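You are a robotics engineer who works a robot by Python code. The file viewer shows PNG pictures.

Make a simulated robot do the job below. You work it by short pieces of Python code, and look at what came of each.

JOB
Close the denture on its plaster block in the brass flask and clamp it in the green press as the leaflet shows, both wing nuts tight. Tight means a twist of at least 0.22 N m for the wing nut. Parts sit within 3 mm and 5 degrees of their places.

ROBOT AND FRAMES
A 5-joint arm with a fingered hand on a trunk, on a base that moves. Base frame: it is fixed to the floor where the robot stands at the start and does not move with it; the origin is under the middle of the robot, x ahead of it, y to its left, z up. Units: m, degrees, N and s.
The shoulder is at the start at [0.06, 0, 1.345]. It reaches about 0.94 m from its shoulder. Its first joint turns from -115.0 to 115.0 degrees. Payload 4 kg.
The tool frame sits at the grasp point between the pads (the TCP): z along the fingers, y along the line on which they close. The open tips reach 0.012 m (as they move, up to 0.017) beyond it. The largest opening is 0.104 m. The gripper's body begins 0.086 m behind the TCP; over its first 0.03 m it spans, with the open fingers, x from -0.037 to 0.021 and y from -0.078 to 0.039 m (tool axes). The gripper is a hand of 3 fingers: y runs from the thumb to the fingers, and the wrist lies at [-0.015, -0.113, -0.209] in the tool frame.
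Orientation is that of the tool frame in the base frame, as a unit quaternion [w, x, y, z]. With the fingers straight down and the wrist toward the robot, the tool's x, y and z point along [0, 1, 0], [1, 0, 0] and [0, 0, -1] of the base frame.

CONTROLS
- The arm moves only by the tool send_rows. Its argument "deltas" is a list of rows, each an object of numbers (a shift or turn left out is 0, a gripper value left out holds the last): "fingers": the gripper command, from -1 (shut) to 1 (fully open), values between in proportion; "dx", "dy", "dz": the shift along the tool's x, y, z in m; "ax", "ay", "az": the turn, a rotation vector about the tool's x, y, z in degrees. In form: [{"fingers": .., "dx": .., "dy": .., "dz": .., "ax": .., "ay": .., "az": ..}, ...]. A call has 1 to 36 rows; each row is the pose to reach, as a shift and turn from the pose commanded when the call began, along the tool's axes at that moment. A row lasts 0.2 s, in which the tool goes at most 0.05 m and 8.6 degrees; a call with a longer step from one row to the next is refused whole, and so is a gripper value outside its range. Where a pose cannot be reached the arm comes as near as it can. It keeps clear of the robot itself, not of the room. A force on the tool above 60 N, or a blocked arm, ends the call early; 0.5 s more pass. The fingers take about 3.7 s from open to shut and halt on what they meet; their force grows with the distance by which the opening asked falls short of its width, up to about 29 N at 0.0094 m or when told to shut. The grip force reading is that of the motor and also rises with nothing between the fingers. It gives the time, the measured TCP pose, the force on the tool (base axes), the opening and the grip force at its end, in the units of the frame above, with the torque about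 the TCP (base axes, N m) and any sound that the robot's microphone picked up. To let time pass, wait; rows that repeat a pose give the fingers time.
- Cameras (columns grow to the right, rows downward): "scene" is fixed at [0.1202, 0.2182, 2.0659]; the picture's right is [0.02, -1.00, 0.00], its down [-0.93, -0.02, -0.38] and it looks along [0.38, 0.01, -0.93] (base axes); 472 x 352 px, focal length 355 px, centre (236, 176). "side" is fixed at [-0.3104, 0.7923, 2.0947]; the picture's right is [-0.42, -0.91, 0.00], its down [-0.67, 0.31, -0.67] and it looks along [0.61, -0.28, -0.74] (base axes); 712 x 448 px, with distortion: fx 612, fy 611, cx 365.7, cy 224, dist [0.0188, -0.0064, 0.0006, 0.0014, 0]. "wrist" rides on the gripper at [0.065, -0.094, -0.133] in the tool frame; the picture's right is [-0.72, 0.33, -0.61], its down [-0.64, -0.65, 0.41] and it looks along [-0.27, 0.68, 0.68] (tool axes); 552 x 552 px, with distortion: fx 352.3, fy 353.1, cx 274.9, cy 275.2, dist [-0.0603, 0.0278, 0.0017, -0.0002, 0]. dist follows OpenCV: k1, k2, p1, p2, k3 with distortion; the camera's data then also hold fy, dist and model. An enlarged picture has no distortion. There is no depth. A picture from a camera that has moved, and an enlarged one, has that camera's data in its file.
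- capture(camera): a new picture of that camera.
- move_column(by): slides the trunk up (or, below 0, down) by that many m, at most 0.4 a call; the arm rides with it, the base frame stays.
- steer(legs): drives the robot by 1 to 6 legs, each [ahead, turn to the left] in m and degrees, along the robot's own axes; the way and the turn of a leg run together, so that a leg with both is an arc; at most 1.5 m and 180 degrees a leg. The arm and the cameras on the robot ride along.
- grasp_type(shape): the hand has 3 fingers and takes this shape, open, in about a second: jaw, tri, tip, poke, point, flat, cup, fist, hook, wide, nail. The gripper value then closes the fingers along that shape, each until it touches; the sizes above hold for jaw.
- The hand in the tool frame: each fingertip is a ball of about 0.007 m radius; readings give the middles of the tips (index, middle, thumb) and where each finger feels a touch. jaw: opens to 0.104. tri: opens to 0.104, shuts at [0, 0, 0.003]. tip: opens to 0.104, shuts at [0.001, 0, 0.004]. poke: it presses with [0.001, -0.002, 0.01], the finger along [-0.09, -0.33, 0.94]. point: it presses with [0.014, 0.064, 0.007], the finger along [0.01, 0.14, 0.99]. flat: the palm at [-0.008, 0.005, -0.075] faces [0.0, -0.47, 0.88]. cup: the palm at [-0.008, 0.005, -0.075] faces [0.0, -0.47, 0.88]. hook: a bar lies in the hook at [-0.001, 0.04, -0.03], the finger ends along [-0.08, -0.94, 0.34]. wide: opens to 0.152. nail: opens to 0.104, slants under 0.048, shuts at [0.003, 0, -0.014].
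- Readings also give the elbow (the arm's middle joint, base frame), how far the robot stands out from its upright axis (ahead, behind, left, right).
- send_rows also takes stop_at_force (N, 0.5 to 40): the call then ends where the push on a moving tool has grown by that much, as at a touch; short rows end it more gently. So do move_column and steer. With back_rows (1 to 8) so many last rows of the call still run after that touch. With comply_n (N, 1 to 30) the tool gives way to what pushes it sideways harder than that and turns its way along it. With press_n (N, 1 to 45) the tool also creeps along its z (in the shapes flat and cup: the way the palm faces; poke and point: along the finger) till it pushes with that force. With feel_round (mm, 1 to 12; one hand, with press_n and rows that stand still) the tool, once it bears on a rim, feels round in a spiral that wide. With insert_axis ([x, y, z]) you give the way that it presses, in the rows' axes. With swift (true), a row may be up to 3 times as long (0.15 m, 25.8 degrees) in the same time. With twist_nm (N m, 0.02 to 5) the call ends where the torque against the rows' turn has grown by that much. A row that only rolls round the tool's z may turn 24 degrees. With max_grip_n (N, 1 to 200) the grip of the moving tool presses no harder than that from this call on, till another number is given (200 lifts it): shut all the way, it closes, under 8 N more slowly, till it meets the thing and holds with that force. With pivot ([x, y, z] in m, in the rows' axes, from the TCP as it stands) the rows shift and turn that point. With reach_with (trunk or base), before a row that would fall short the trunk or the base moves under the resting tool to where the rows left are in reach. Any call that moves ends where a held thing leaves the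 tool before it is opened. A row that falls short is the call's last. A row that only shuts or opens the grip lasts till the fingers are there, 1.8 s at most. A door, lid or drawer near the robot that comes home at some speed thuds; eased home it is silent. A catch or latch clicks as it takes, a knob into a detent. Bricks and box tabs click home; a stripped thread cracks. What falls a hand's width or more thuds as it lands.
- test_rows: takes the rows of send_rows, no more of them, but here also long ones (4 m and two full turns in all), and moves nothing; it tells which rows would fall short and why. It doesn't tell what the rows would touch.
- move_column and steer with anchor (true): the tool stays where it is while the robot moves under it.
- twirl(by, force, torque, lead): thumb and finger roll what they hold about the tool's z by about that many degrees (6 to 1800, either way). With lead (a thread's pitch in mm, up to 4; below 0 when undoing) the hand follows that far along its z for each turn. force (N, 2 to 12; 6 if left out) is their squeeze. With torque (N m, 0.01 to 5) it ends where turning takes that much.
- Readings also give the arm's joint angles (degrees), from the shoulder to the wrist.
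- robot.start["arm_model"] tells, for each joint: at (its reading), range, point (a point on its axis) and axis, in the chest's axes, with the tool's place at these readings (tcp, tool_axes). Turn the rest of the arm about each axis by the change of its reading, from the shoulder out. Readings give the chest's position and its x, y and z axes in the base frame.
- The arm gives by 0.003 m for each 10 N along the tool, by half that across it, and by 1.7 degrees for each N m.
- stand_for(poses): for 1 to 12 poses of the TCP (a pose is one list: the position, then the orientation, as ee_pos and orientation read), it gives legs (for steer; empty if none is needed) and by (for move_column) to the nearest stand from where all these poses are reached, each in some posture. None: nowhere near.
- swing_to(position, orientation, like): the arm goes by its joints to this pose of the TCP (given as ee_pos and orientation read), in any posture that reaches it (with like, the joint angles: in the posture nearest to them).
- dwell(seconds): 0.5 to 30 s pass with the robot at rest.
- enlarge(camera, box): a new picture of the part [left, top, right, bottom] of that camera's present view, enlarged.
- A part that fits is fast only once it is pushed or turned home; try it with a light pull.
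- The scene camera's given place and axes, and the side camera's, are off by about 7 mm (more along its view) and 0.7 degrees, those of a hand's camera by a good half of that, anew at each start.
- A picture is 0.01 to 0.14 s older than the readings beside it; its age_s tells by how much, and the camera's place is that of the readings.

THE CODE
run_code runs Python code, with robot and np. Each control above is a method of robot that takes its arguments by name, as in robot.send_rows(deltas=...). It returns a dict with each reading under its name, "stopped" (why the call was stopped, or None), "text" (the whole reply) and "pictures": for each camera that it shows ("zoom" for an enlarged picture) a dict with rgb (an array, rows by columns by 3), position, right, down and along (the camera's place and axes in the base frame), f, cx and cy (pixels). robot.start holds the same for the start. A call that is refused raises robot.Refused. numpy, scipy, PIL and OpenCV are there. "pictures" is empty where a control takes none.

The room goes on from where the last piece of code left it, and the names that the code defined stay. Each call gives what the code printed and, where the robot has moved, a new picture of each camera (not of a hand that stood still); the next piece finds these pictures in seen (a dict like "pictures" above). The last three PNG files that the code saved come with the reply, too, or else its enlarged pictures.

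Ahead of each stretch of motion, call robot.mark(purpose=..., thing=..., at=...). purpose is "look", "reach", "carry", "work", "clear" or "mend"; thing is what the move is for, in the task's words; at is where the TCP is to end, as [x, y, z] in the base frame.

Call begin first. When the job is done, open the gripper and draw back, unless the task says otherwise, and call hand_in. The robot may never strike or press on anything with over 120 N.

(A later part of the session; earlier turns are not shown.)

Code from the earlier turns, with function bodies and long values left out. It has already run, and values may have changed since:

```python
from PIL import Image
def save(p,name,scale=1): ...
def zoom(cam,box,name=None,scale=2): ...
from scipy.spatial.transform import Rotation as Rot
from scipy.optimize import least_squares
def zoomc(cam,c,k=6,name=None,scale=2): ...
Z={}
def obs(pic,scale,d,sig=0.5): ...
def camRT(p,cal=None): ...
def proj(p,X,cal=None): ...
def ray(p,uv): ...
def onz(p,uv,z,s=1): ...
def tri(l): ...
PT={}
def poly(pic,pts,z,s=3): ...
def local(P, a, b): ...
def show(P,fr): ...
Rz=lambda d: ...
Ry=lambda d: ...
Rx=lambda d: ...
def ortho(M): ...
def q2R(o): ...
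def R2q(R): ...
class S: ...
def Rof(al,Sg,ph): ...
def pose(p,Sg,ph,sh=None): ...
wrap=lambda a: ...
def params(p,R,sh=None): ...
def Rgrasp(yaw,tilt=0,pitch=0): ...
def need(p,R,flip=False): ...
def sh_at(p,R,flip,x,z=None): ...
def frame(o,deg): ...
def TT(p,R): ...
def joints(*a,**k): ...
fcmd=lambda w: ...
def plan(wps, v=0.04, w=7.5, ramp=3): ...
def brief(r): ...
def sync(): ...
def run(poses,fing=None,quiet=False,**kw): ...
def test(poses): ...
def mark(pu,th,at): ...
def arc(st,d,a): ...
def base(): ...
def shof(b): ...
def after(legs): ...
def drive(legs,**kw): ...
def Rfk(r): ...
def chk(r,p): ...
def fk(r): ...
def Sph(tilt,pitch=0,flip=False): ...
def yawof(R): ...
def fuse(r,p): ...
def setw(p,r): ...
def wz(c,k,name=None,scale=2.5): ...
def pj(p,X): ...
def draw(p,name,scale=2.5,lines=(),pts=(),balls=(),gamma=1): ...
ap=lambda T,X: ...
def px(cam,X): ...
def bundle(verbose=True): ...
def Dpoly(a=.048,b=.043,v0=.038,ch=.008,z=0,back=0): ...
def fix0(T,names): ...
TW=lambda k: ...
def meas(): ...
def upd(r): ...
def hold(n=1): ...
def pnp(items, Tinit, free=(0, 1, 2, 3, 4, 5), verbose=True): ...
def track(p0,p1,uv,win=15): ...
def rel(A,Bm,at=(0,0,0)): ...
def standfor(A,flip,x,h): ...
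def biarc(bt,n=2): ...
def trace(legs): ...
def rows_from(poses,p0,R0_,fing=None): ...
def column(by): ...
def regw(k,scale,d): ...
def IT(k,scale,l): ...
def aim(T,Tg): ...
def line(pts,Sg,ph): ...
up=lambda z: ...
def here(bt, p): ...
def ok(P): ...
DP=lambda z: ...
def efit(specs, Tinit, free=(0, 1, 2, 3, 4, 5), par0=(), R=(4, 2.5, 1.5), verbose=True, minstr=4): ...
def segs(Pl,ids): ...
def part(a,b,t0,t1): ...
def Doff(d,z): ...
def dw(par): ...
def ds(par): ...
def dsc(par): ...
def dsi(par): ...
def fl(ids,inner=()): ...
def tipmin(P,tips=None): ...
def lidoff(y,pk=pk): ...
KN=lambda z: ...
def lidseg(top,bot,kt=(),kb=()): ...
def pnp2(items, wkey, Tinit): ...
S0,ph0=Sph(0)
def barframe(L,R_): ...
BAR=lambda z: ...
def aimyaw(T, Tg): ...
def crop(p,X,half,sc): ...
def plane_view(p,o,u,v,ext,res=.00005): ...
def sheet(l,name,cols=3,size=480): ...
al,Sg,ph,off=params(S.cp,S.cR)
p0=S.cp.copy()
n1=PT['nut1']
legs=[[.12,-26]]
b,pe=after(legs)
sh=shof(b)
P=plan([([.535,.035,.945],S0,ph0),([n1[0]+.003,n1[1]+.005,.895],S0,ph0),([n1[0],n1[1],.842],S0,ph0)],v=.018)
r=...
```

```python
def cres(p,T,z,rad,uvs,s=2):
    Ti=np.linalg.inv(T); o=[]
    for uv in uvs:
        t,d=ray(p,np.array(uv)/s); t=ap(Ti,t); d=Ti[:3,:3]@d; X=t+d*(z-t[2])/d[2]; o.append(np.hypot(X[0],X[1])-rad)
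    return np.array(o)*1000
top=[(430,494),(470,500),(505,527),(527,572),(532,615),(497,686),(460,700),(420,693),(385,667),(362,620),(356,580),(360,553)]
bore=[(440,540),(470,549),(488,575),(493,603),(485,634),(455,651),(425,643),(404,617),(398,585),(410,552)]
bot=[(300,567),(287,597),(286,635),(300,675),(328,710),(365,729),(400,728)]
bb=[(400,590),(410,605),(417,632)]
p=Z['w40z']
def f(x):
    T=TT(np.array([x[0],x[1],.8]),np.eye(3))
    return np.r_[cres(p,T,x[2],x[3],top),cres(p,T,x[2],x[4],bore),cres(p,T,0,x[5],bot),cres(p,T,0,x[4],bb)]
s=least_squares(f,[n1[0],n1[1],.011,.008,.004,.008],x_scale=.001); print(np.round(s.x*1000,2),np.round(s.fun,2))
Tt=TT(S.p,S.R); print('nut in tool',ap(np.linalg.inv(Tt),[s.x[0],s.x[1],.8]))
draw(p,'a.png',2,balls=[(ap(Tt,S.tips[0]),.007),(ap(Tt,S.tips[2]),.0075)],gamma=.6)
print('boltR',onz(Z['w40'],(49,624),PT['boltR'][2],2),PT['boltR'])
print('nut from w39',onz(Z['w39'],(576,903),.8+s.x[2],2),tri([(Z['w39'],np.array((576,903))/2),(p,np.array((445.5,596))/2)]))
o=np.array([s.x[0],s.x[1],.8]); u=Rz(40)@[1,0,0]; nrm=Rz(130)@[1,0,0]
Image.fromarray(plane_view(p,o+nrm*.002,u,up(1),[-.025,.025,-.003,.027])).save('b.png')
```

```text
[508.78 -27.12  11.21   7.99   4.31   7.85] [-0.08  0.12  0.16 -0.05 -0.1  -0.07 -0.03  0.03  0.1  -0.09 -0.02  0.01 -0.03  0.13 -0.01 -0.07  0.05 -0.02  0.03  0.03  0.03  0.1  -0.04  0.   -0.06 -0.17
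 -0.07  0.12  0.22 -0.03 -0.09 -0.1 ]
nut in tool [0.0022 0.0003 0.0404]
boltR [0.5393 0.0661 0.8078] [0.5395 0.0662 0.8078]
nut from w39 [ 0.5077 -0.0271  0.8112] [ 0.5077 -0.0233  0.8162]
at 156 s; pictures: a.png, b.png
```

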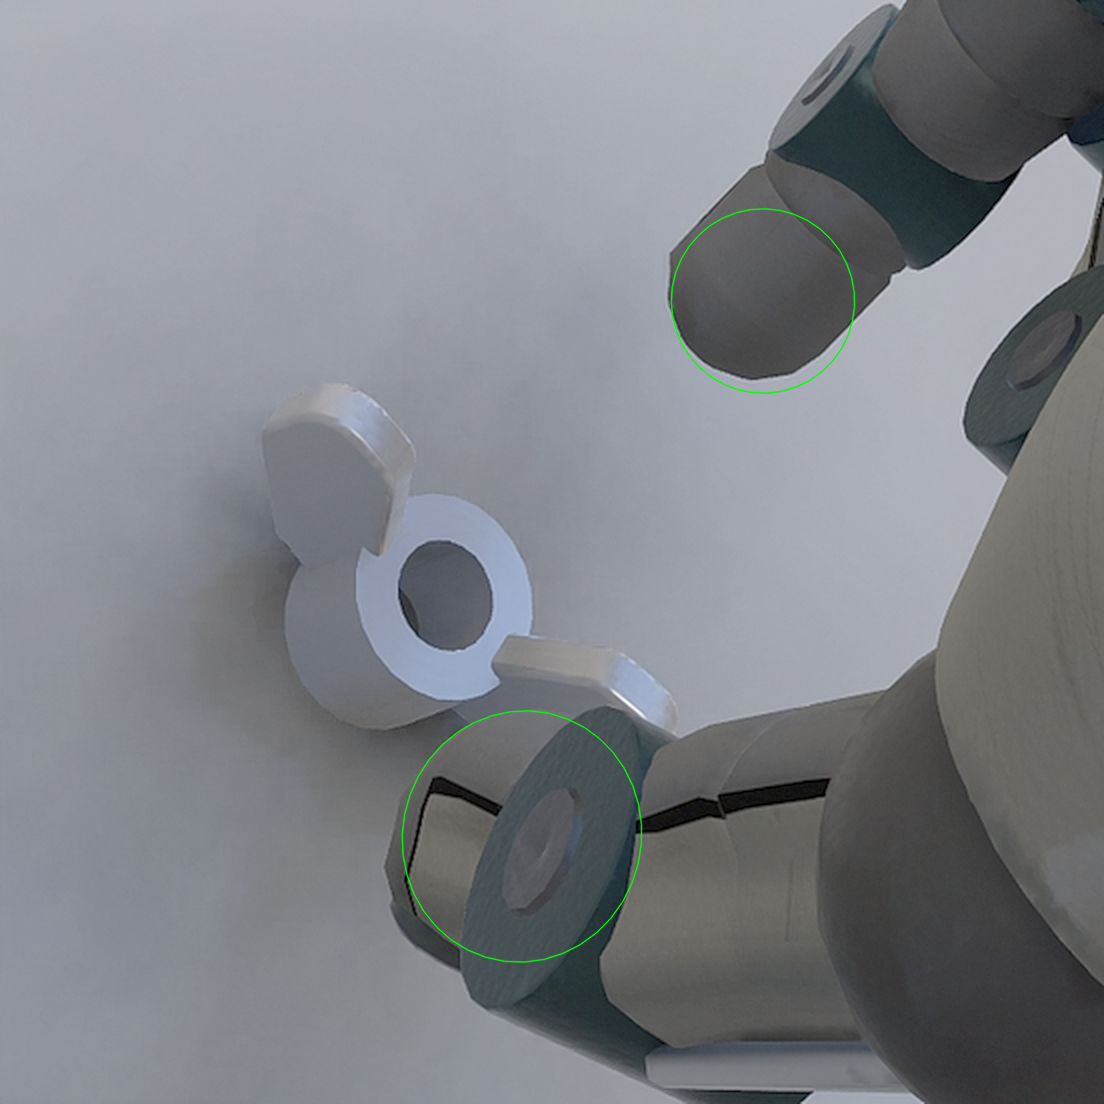

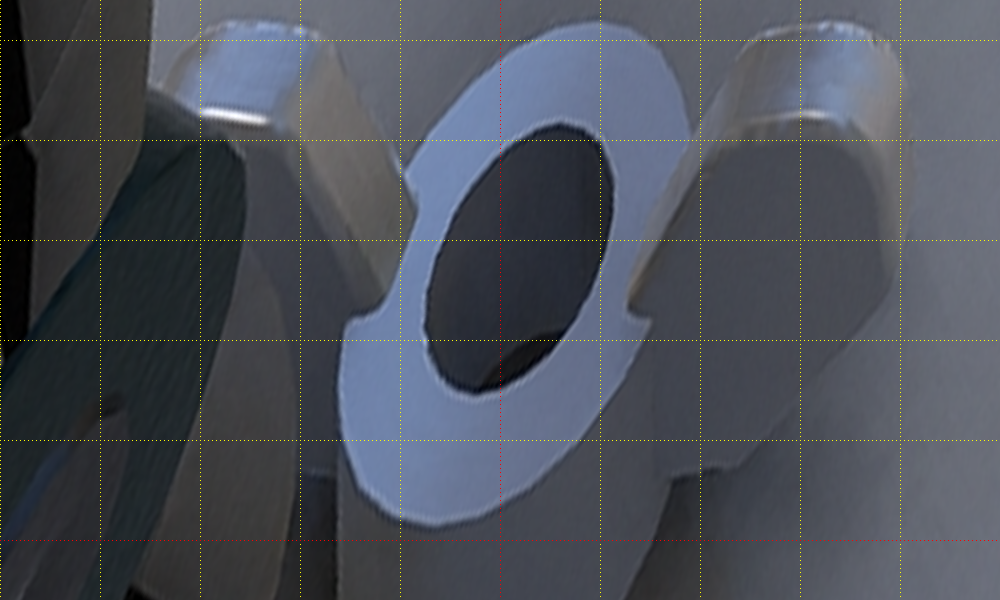

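```python
HN=.0112
WING=np.array([(6.2,11.2),(11.5,20.3),(15,21.3),(18,20.5),(19.8,18),(20,13),(12,3.5),(8,3.2)])/1000
def circ(z,rad,n=40):
    a=np.linspace(0,2*np.pi,n); return np.c_[rad*np.cos(a),rad*np.sin(a),np.full(n,z)]
def nutlines(T,side=(1,-1)):
    L=[circ(HN,.008),circ(HN,.0043),circ(0,.008)]
    for sx in (1,-1):
        for sy in side: L.append(np.c_[sx*WING[:,0],np.full(len(WING),sy*.002),WING[:,1]])
    return [ap(T,l) for l in L]
sync()
c=np.array([.5087,-.0271,.8]); R=pose(c,S0,ph0); g=c-R@[.0005,-.0003,0]+up(.0130)
P=line([g+up(z) for z in (.022,.014,.007,.003,.001,0)],S0,ph0)
r=run(P,fcmd(.026),stop_at_force=2.5)
Z['w41']=wz(px('wrist',n1),3.5,None,2); Tt=TT(S.p,S.R)
draw(Z['w41'],'a.png',2,lines=nutlines(frame(c,40),(1,)),balls=[(ap(Tt,S.tips[0]),.0065),(ap(Tt,S.tips[2]),.0075)],gamma=.7)
print('nut in tool',ap(np.linalg.inv(Tt),c))
```

```text
t 157.9 stop None p [ 0.5088 -0.027   0.8132] al,S,ph,off [-42.77 142.99   0.38   0.08] F [ 0.1 -0.5 -0.6] T [0.   0.02 0.  ] w 0.0258 gf 0.0
   cmd-meas mm [-0.2 -0.7 -0.2] deg [-0.21  0.21  0.22] sh [0.159  0.2752 1.2223] h 63.7 q [106.3  57.1 121.9 -36.    0.5]
   tips [[0.0003, 0.0199, 0.0042], [-0.009, -0.0038, -0.0469], [0.0002, -0.0212, 0.0025]] ["joints allow a turn about the tool's z of: [0.0, 0.0]"]
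nut in tool [-0.0002  0.      0.0132]
at 158 s; pictures: scene, wrist, side, a.png
```

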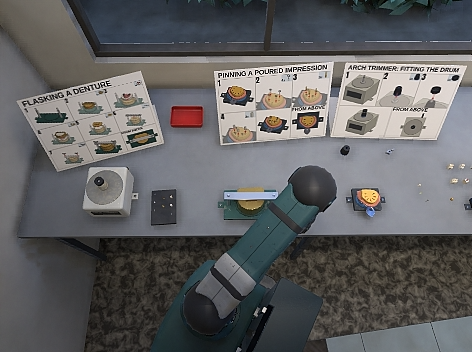

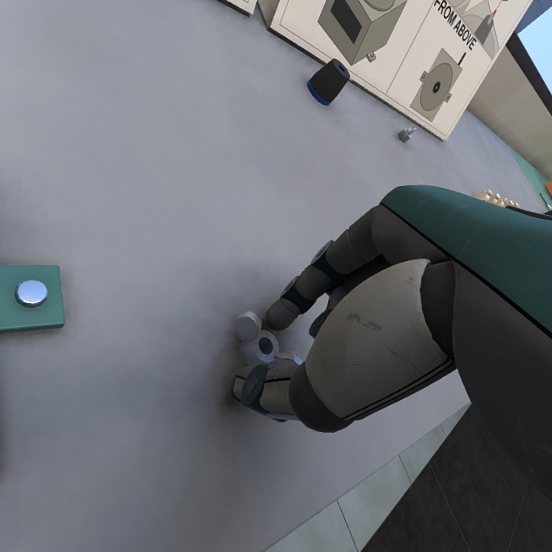

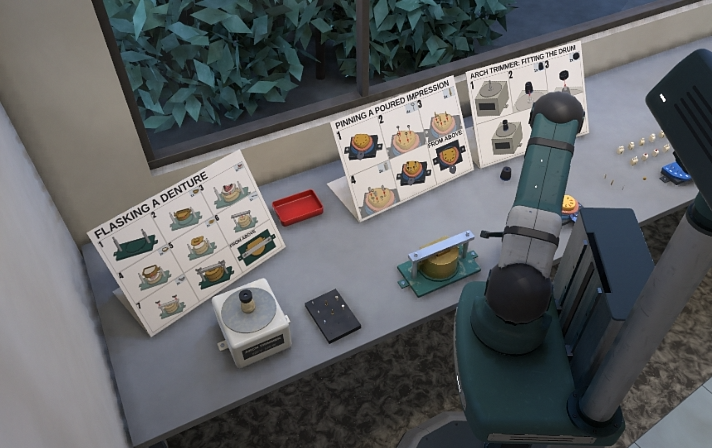

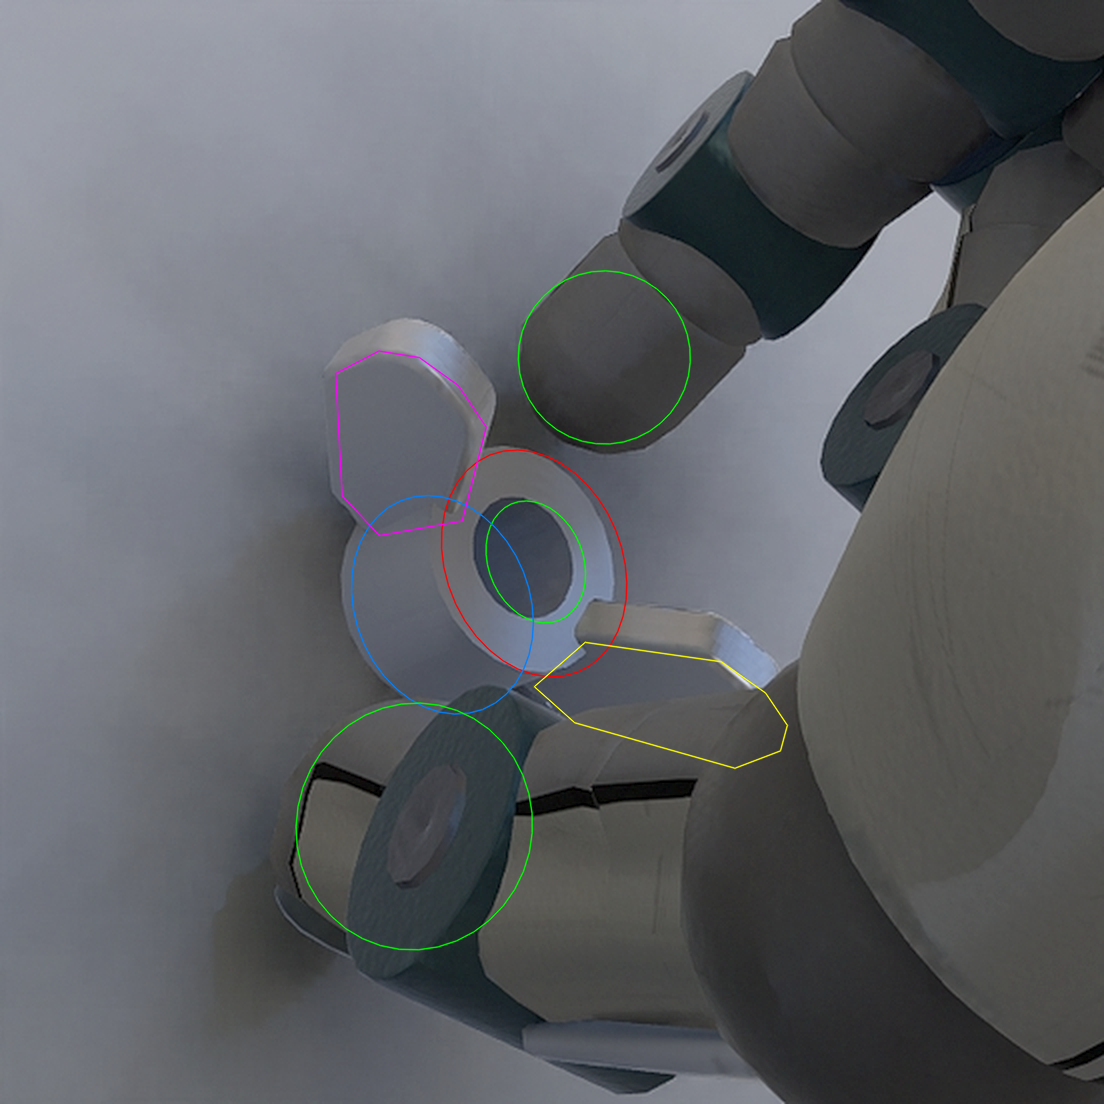

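```python
P=line([g+up(z) for z in (-.0006,-.0012,-.0018)],S0,ph0)
r=run(P,stop_at_force=1.8)
r=run(hold(1),-1,max_grip_n=7)
Z['w42']=wz(px('wrist',n1),3.5,None,2); Tt=TT(S.p,S.R)
draw(Z['w42'],'a.png',2,lines=nutlines(frame(c,40),(1,)),gamma=.7)
```

```text
t 159.4 stop stopped in row 3: the force on the tool changed by as much as was asked; the commanded pose now lies on the row's line, as far along as the tool got p [ 0.5082 -0.0271  0.8117] al,S,ph,off [-42.83 142.96   0.28   0.09] F [-0.3  0.3  0.3] T [0.   0.   0.01] w 0.0261 gf 0.1
   cmd-meas mm [ 0.4 -0.6 -0.5] deg [-0.15  0.2   0.23] sh [0.159  0.2753 1.2223] h 63.7 q [106.4  57.3 121.8 -36.2   0.4]
   tips [[0.0003, 0.0199, 0.0042], [-0.009, -0.0038, -0.0469], [0.0002, -0.0212, 0.0025]] ['touch: [-, -, [0.0046, -0.0244, 0.0121]]', "joints allow a turn about the tool's z of: [0.0, 0.0]", "stopped in row 3: the force on the tool changed by as much as was asked; the commanded pose now lies on the row's line, as far along as the tool got"]
t 160.9 stop None p [ 0.5088 -0.0272  0.8121] al,S,ph,off [-42.78 142.96   0.32   0.06] F [0.4 0.2 1.2] T [ 0.03 -0.02  0.01] w 0.0115 gf 7.2
   cmd-meas mm [-0.6  0.2 -0.4] deg [-0. -0.  0.] sh [0.159  0.2753 1.2223] h 63.7 q [106.3  57.4 121.7 -36.1   0.5]
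   tips [[-0.0001, 0.013, 0.0045], [-0.009, -0.0026, -0.0527], [0.0014, -0.0134, 0.0028]] ['mean force: [-0.09, 0.25, 0.6]', 'touch: [[0.0, 0.0085, 0.0046], -, [0.0013, -0.007, 0.0024]]', "joints allow a turn about the tool's z of: [0.0, 0.0]"]
at 161 s; pictures: scene, wrist, side, a.png
```

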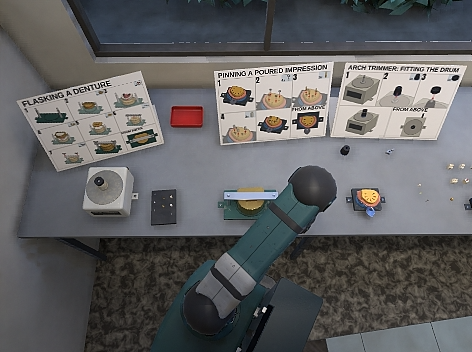

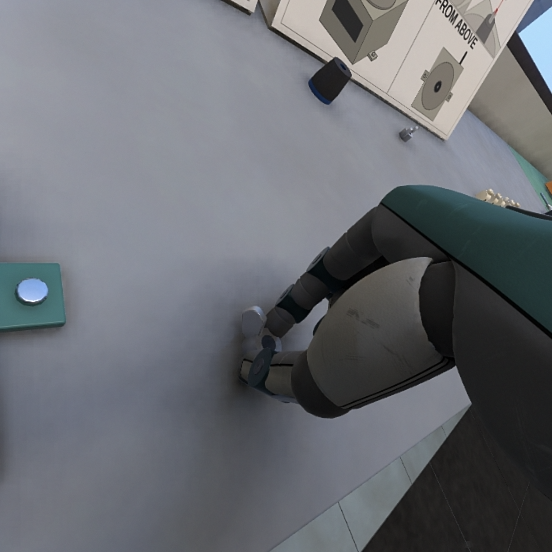

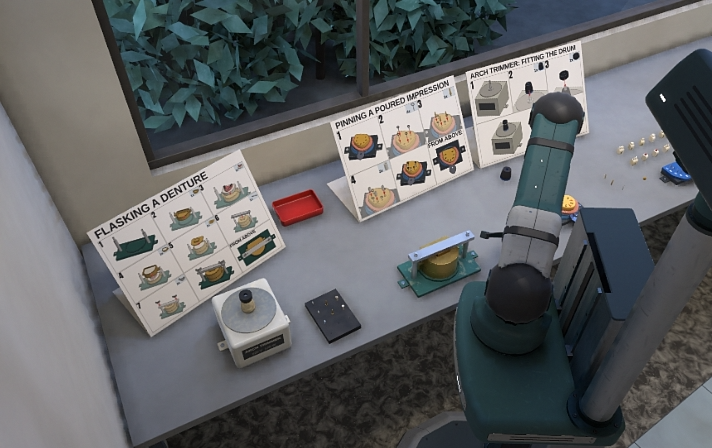

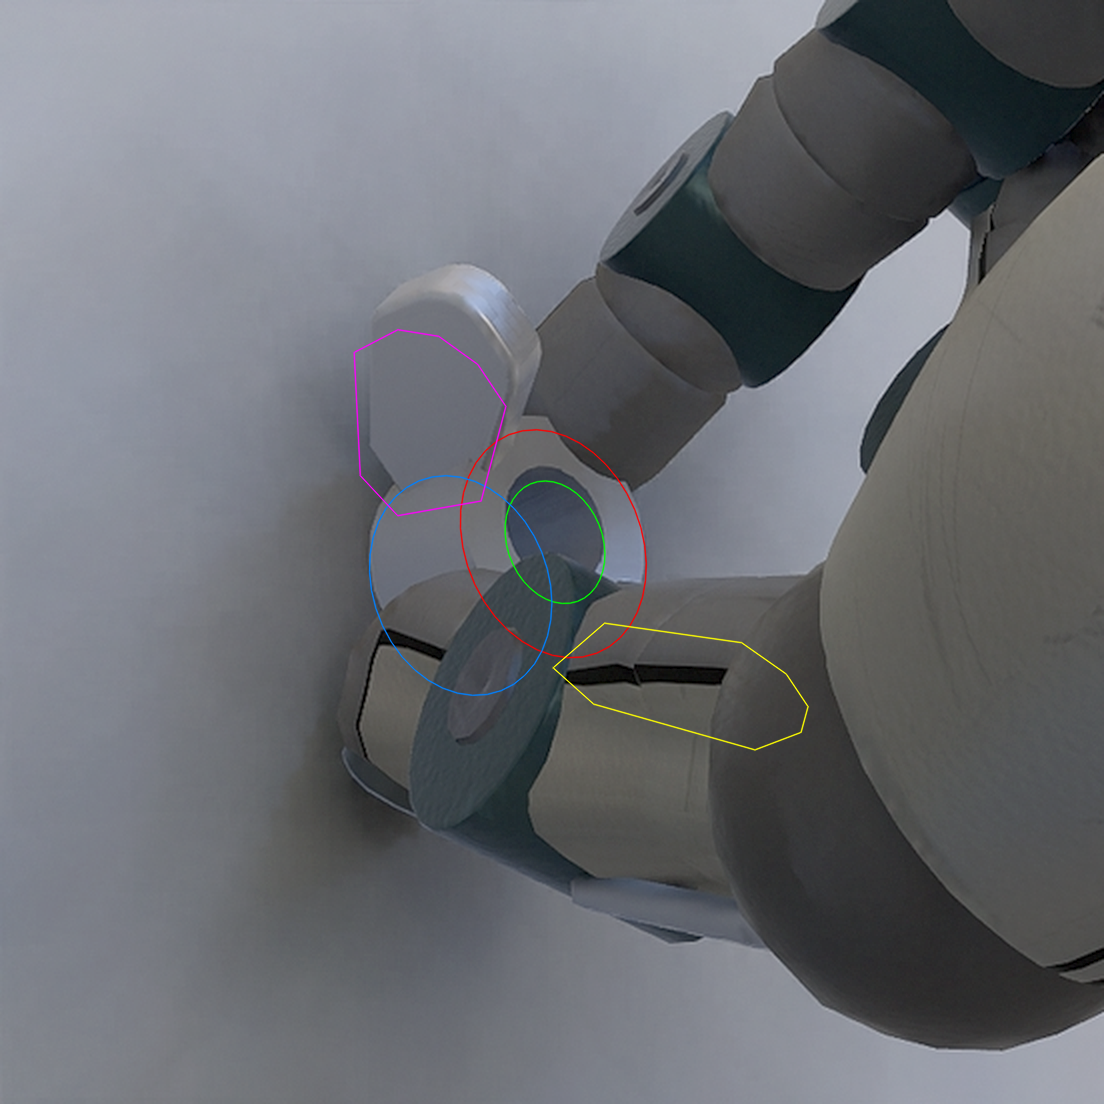

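```python
pR=PT['postR']; NT=np.array([.0006,.0008,.012])
R=pose(pR,S0,ph0); tg=pR-R@NT; print(tg)
p0=S.cp.copy()
P=plan([(p0+up(.03),S0,ph0),(p0+[.004,.02,.10],S0,ph0),(tg+[-.01,-.04,.03],S0,ph0),(tg+up(.022),S0,ph0)],v=.022,ramp=4)
if ok(P):
    mark('carry','wing nut',tg)
    r=run(P)
Z['w43']=wz(px('wrist',S.p-up(.012)),3.5,None,2); Tt=TT(S.p,S.R)
draw(Z['w43'],'a.png',2,lines=[circ(0,.003)+pR],gamma=.7)
Z['w43f']=wz([276,276],1,'b.png',2)
```

```text
[0.5372 0.0984 0.9236]
14 rows [ 90.793   29.1289 122.4952 -35.8075   0.0021   0.3111] [106.4414  56.2828 139.4085 -24.0068   0.2189   0.3995] True
t 164.1 stop None p [0.5376 0.0986 0.9454] al,S,ph,off [-27.13 142.99  -0.31   0.08] F [0.3 0.5 0.2] T [ 0.   -0.01 -0.02] w 0.0095 gf 7.0
   cmd-meas mm [-0.4 -0.1  0.2] deg [ 0.11 -0.04 -0.29] sh [0.1591 0.2754 1.2223] h 63.7 q [ 90.7  30.5 139.3 -26.8  -0.2]
   tips [[-0.0001, 0.013, 0.0045], [-0.0084, -0.0015, -0.0584], [0.0002, -0.012, 0.0029]] ['touch: [[-0.0003, 0.0082, 0.0044], -, [0.0008, -0.0071, 0.0036]]', "joints allow a turn about the tool's z of: [0.0, 0.0]"]
at 164 s; pictures: scene, wrist, side, a.png, b.png
```

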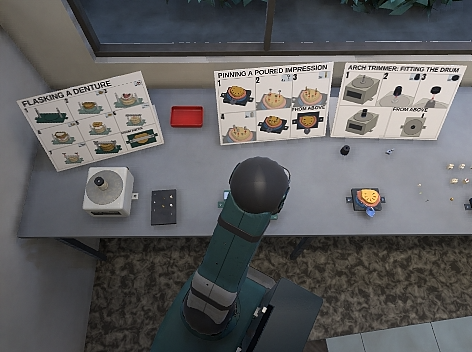

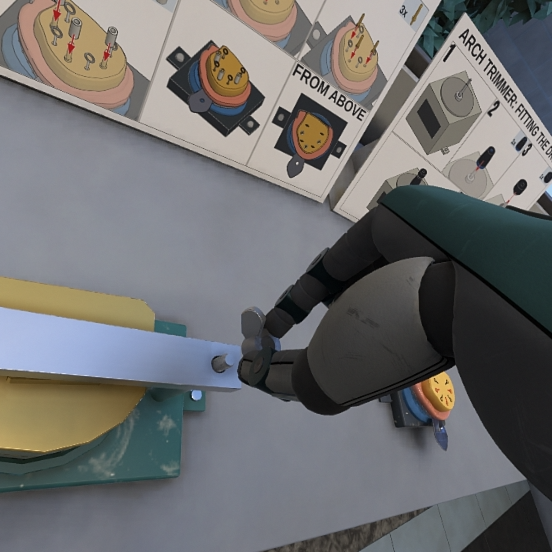

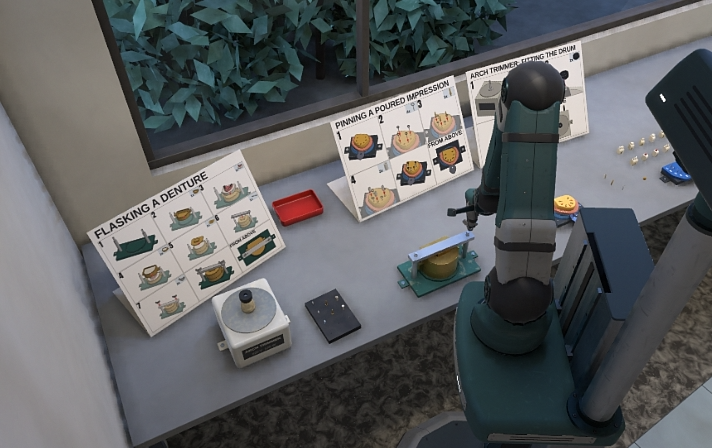

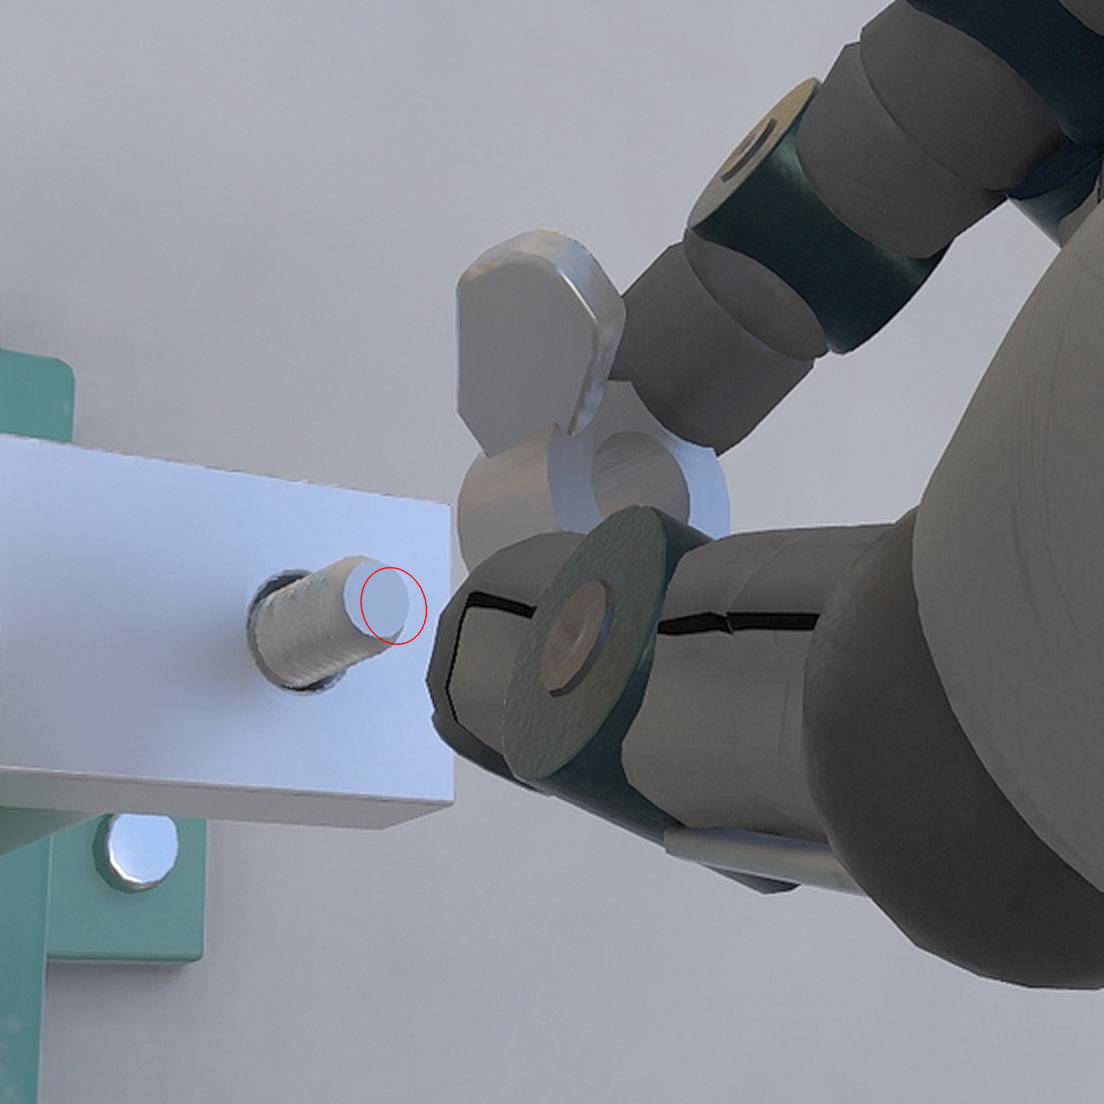

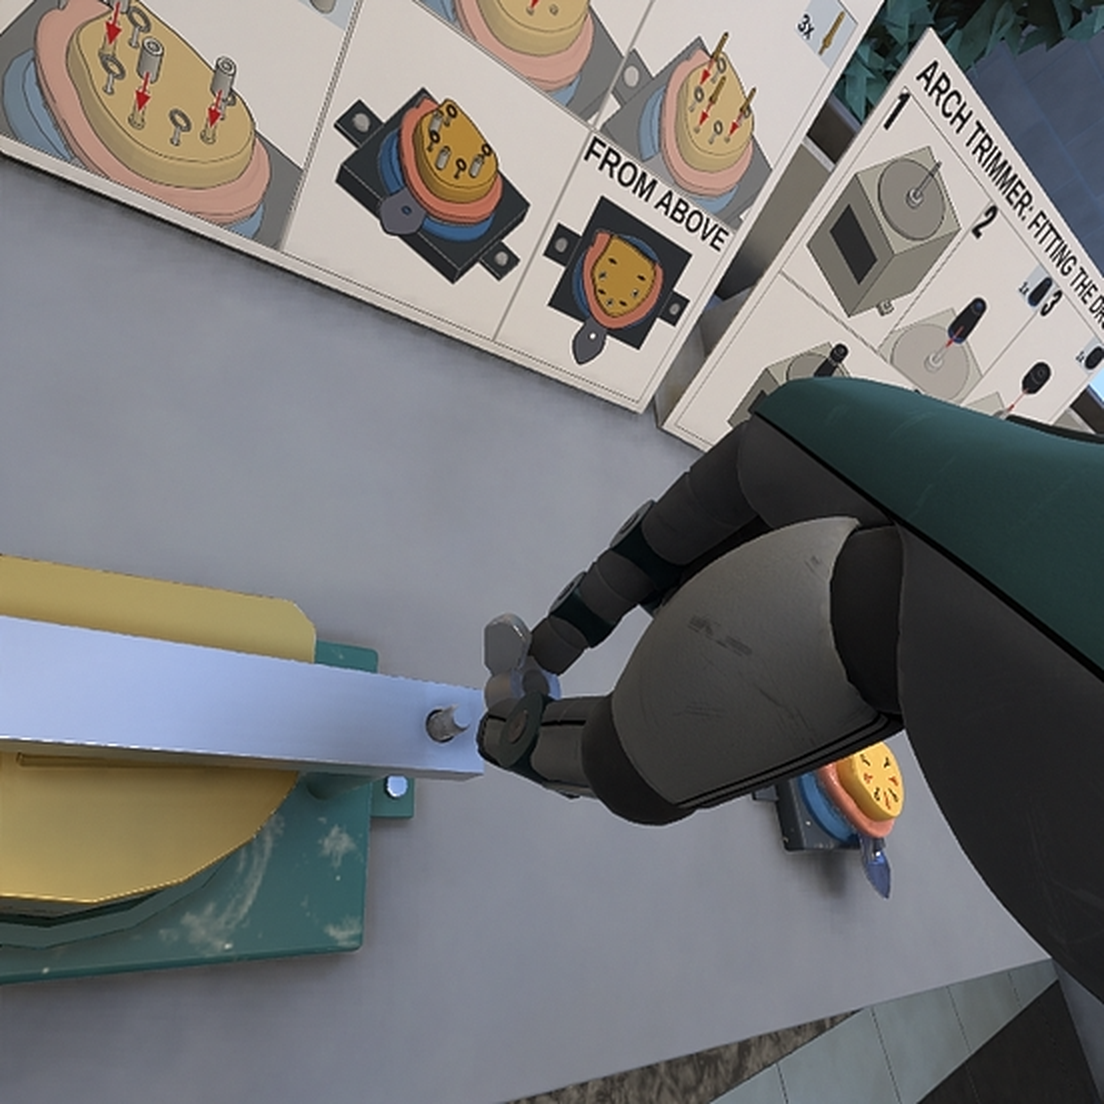

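```python
def onplane(p,uv,T,y,s=2):
    Ti=np.linalg.inv(T); t,d=ray(p,np.array(uv)/s); t=ap(Ti,t); d=Ti[:3,:3]@d; return t+d*(y-t[1])/d[1]
T40=frame(np.array([.50878,-.02712,.8]),40.3)
WP={k:onplane(Z['w40z'],uv,T40,.002) for k,uv in dict(inner=(380,555),junc=(363,546),low=(275,534),outer=(262,433),knee=(395,475),root=(303,566)).items()}
for k in WP: print(k,np.round(WP[k]*1000,1))
def fitnut(p,T0,top=(),bore=(),bot=(),wp={},prior=None,s=2,free=range(6)):
    free=list(free)
    def mk(x):
        v=np.zeros(6); v[free]=x; return T0@TT(v[:3],Rot.from_rotvec(v[3:]).as_matrix())
    def f(x):
        T=mk(x); o=[cres(p,T,HN,.00799,top,s),cres(p,T,HN,.00431,bore,s),cres(p,T,0,.00785,bot,s)]
        mm=np.linalg.norm(T[:3,3]-camRT(p)[1])/p['f']*1000
        for k,uv in wp.items(): o.append((pj(p,ap(T,WP[k]))-np.array(uv)/s)*mm*.7)
        if prior is not None: o.append(prior(T))
        return np.concatenate(o)
    r=least_squares(f,np.zeros(len(free)),x_scale=.001); print('res',np.round(r.fun,2)); return mk(r.x)
p=Z['w43']; Tt=TT(S.p,S.R); Ti=np.linalg.inv(Tt)
T0=frame(ap(Tt,NT),yawof(S.R)+73)
for pr in (None,lambda T:[(ap(Ti,ap(T,[0,0,.008]))[2]-.004)*1000]):
    TN=fitnut(p,T0,[(549,460),(548,490),(556,520),(615,380),(632,382),(715,452),(727,490),(731,530)],[(630,432),(660,443),(683,475),(691,512),(600,510),(592,478),(602,446)],[(483,453),(465,478),(457,515),(466,565)],dict(inner=(573,435),junc=(556,425),low=(458,412),outer=(457,287),knee=(603,338),root=(487,456)),pr)
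    G=Ti@TN; print('bottom in tool',G[:3,3],'axis',np.degrees(G[:3,2][:2]),'delta',np.degrees(np.arctan2(G[0,0],G[1,0])),'world',TN[:3,3])
for z in (.9116,.9106): print(onz(p,(376,601),z,2), ap(Ti,onz(p,(376,601),z,2)))
print('bolt',onz(p,(141,848),.8078,2),PT['boltR'])
draw(p,'a.png',2,lines=nutlines(TN,(1,)),gamma=.7)
```

```text
inner [ 6.4  2.  12. ]
junc [ 7.7  2.  11.2]
low [11.9  2.   3.6]
outer [19.5  2.  12.7]
knee [11.6  2.  21.1]
root [8.4 2.  3. ]
res [-0.11  0.07  0.05  0.12  0.04 -0.01 -0.12  0.04 -0.02 -0.01 -0.1   0.08 -0.19 -0.06 -0.03 -0.08  0.05  0.1   0.05  0.08  0.09  0.01  0.05 -0.09  0.11  0.04
  0.04  0.12 -0.15 -0.19 -0.14]
bottom in tool [0.0002 0.0007 0.013 ] axis [0.3446 0.9863] delta 76.68575675705847 world [0.5383 0.0984 0.9324]
res [-0.11  0.06  0.02  0.11  0.03 -0.06 -0.18 -0.05 -0.   -0.01 -0.14  0.02 -0.2  -0.04 -0.   -0.11  0.    0.03 -0.06  0.09  0.11  0.01  0.06 -0.14  0.11  0.01
 -0.    0.15 -0.17 -0.23 -0.12  0.06]
bottom in tool [0.0007 0.0001 0.0121] axis [0.2515 1.0653] delta 76.6909458415532 world [0.5379 0.0991 0.9333]
[0.5383 0.1003 0.9116] [ 0.0019 -0.0001  0.0338]
[0.5386 0.0997 0.9106] [0.0015 0.0004 0.0348]
bolt [0.5394 0.068  0.8078] [0.5395 0.0662 0.8078]
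at 164 s; pictures: a.png
```

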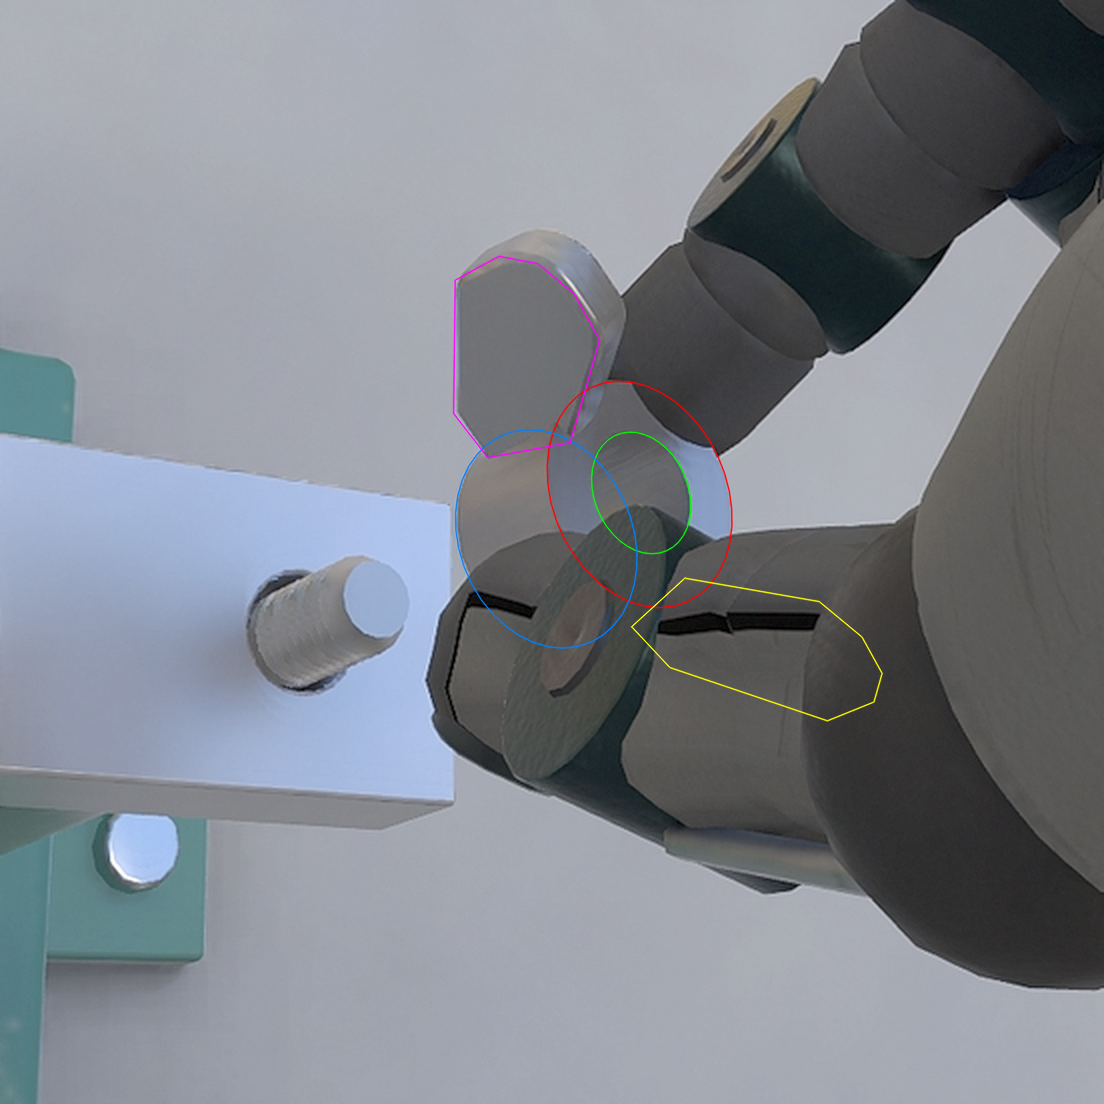

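```python
GN=G.copy(); GN[:3,3]=[.0005,.0003,.0124]
tg=S.cp+[.0003,.0013,0]; tg[2]=.9238
P=line([tg+up(z) for z in (.017,.011,.006,.003,.0015)],S0,ph0)
r=run(P,stop_at_force=3)
Z['w44']=wz(px('wrist',S.p-up(.012)),3.5,None,2); Tt=TT(S.p,S.R)
draw(Z['w44'],'a.png',2,lines=[circ(0,.003)+pR,ap(Tt@G,circ(0,.0043)),ap(Tt@G,circ(0,.008)),circ(-.012,.005)+pR],gamma=.7)
```

```text
t 165.5 stop None p [0.5377 0.0996 0.9254] al,S,ph,off [-27.   142.96  -0.14   0.09] F [0.6 0.3 0.3] T [ 0.03  0.   -0.01] w 0.0095 gf 7.1
   cmd-meas mm [-0.2  0.2 -0.1] deg [ 0.04  0.04 -0.14] sh [0.159  0.2753 1.2223] h 63.7 q [ 90.5  34.6 138.4 -30.    0. ]
   tips [[-0.0001, 0.013, 0.0045], [-0.0084, -0.0015, -0.0584], [0.0002, -0.012, 0.0029]] ['touch: [[-0.0002, 0.0082, 0.0035], -, [0.0012, -0.0077, 0.0036]]', "joints allow a turn about the tool's z of: [0.0, 0.0]"]
at 166 s; pictures: scene, wrist, side, a.png
```

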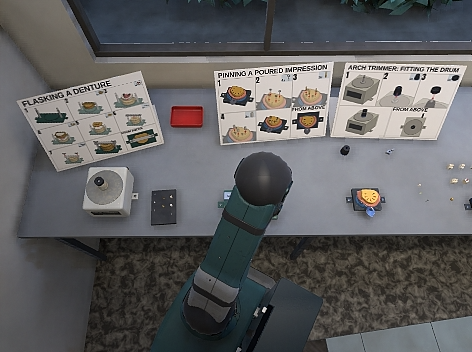

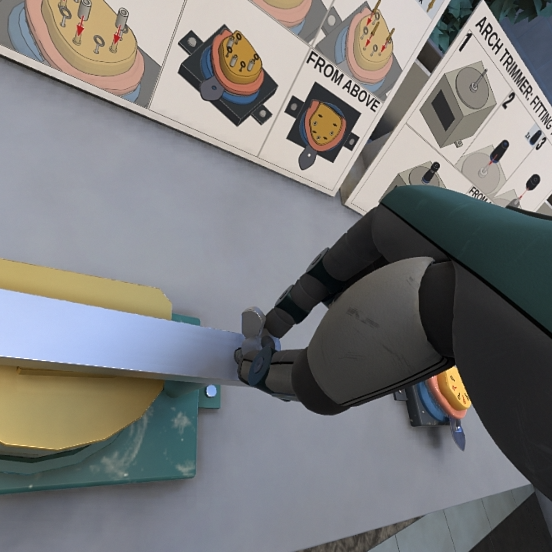

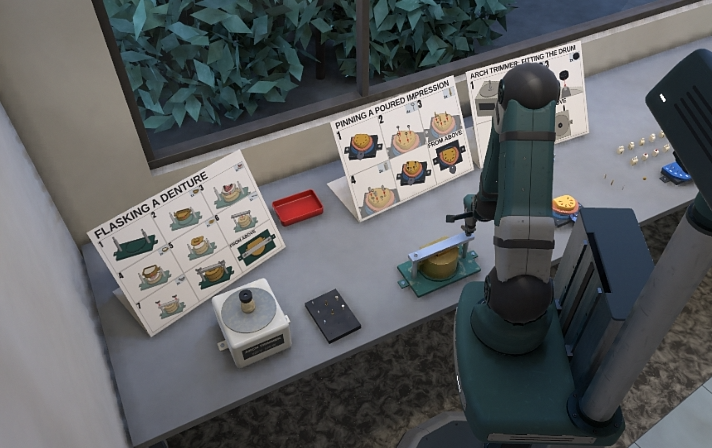

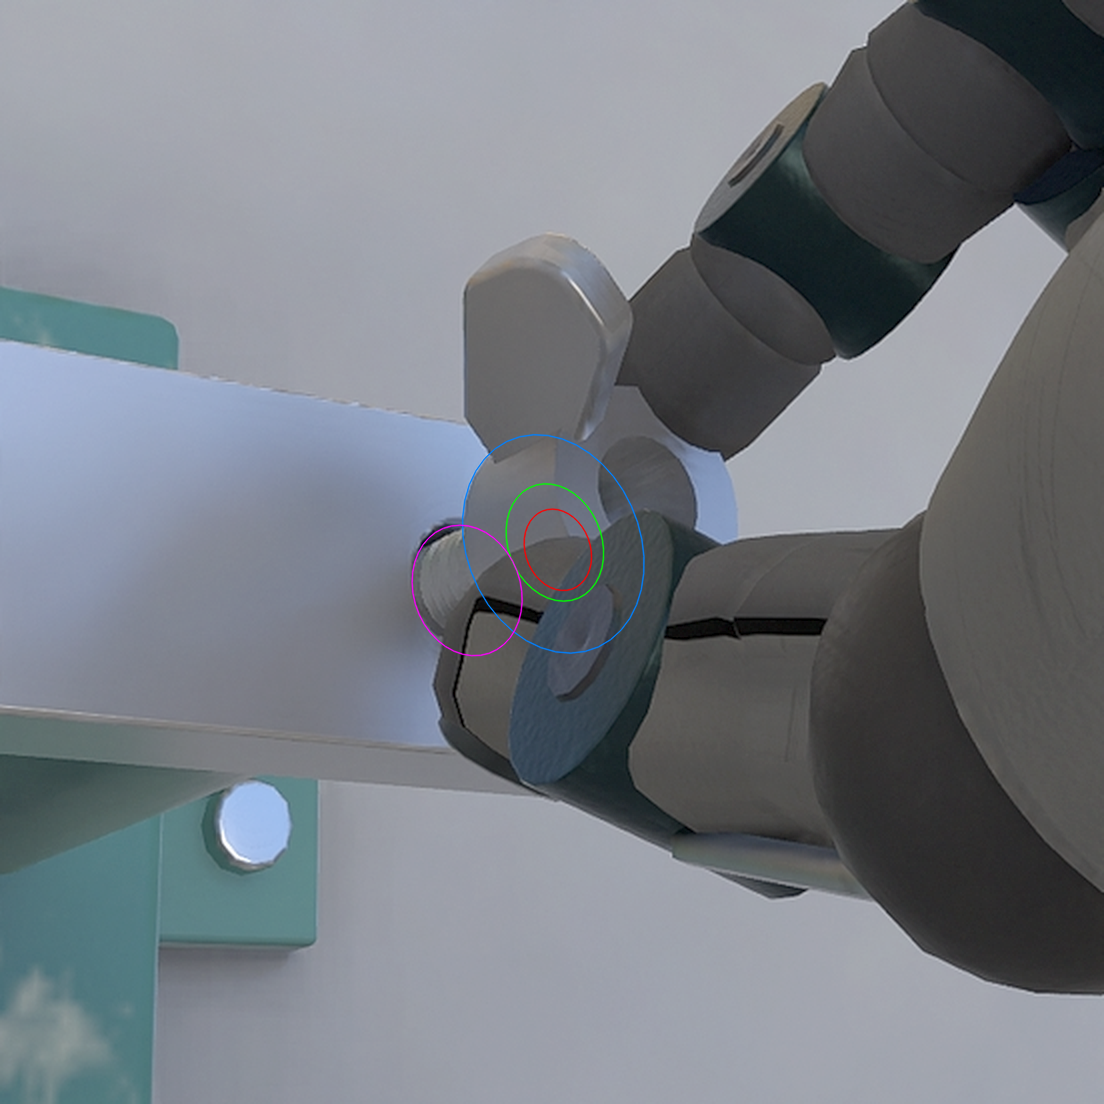

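```python
def fitc(p,z,uvs,c0,rad=None,s=2):
    f=lambda x:cres(p,TT(np.array([x[0],x[1],z]),np.eye(3)),0,x[2] if rad is None else rad,uvs,s)
    r=least_squares(f,[c0[0],c0[1],.005],x_scale=.001); return r.x
h43=fitc(Z['w43'],.8995,[(247,630),(252,602),(270,578),(295,569),(258,668),(280,688),(305,694),(335,684)],pR)
h44=fitc(Z['w44'],.8995,[(412,580),(418,550),(435,527),(458,519),(422,617)],pR,h43[2])
print(h43,h44,onz(Z['w44'],(255,824),.8078,2))
st=np.array([.5383,.1003])+h44[:2]-h43[:2]; print('stud',st,'nut',(Tt@GN)[:3,3])
```

```text
[0.5388 0.0999 0.0051] [0.5386 0.0985 0.005 ] [0.5397 0.0664 0.8078]
stud [0.5381 0.0989] nut [0.5382 0.0999 0.913 ]
at 166 s; pictures: none, as the robot has not moved
```

```python
tg=tg+[0,-.0007,0]
P=line([tg+up(z) for z in (.0008,0,-.0008,-.0016,-.0024,-.0032,-.004,-.0048)],S0,ph0)
r=run(P,stop_at_force=2.5)
def shot(k,X=None,name='a.png',lines=(),zoomk=3.5):
    Z[k]=wz(px('wrist',S.p-up(.012) if X is None else X),zoomk,None,2); Z[k]['T']=TT(S.p,S.R); draw(Z[k],name,2,lines=lines,gamma=.7); return Z[k]
Tt=TT(S.p,S.R); p=shot('w45',lines=[ap(Tt@G,circ(HN,.0043)),ap(Tt@G,circ(0,.008)),circ(-.012,.005)+pR])
```

```text
t 167.4 stop None p [0.5382 0.0984 0.9185] al,S,ph,off [-27.09 142.91  -0.28   0.07] F [-0.8 -0.4 -0.8] T [ 0.   -0.03 -0.02] w 0.0089 gf 6.9
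   cmd-meas mm [-0.7  0.6  0.5] deg [ 0.15  0.04 -0.22] sh [0.159  0.2753 1.2223] h 63.7 q [ 90.6  35.8 137.9 -30.8  -0.1]
   tips [[-0.0001, 0.013, 0.0045], [-0.0082, -0.0025, -0.0583], [-0.0007, -0.0129, 0.003]] ['touch: [[-0.0002, 0.0076, 0.0039], -, [-0.0001, -0.007, 0.0032]]', "joints allow a turn about the tool's z of: [0.0, 0.0]"]
at 167 s; pictures: scene, wrist, side, a.png
```

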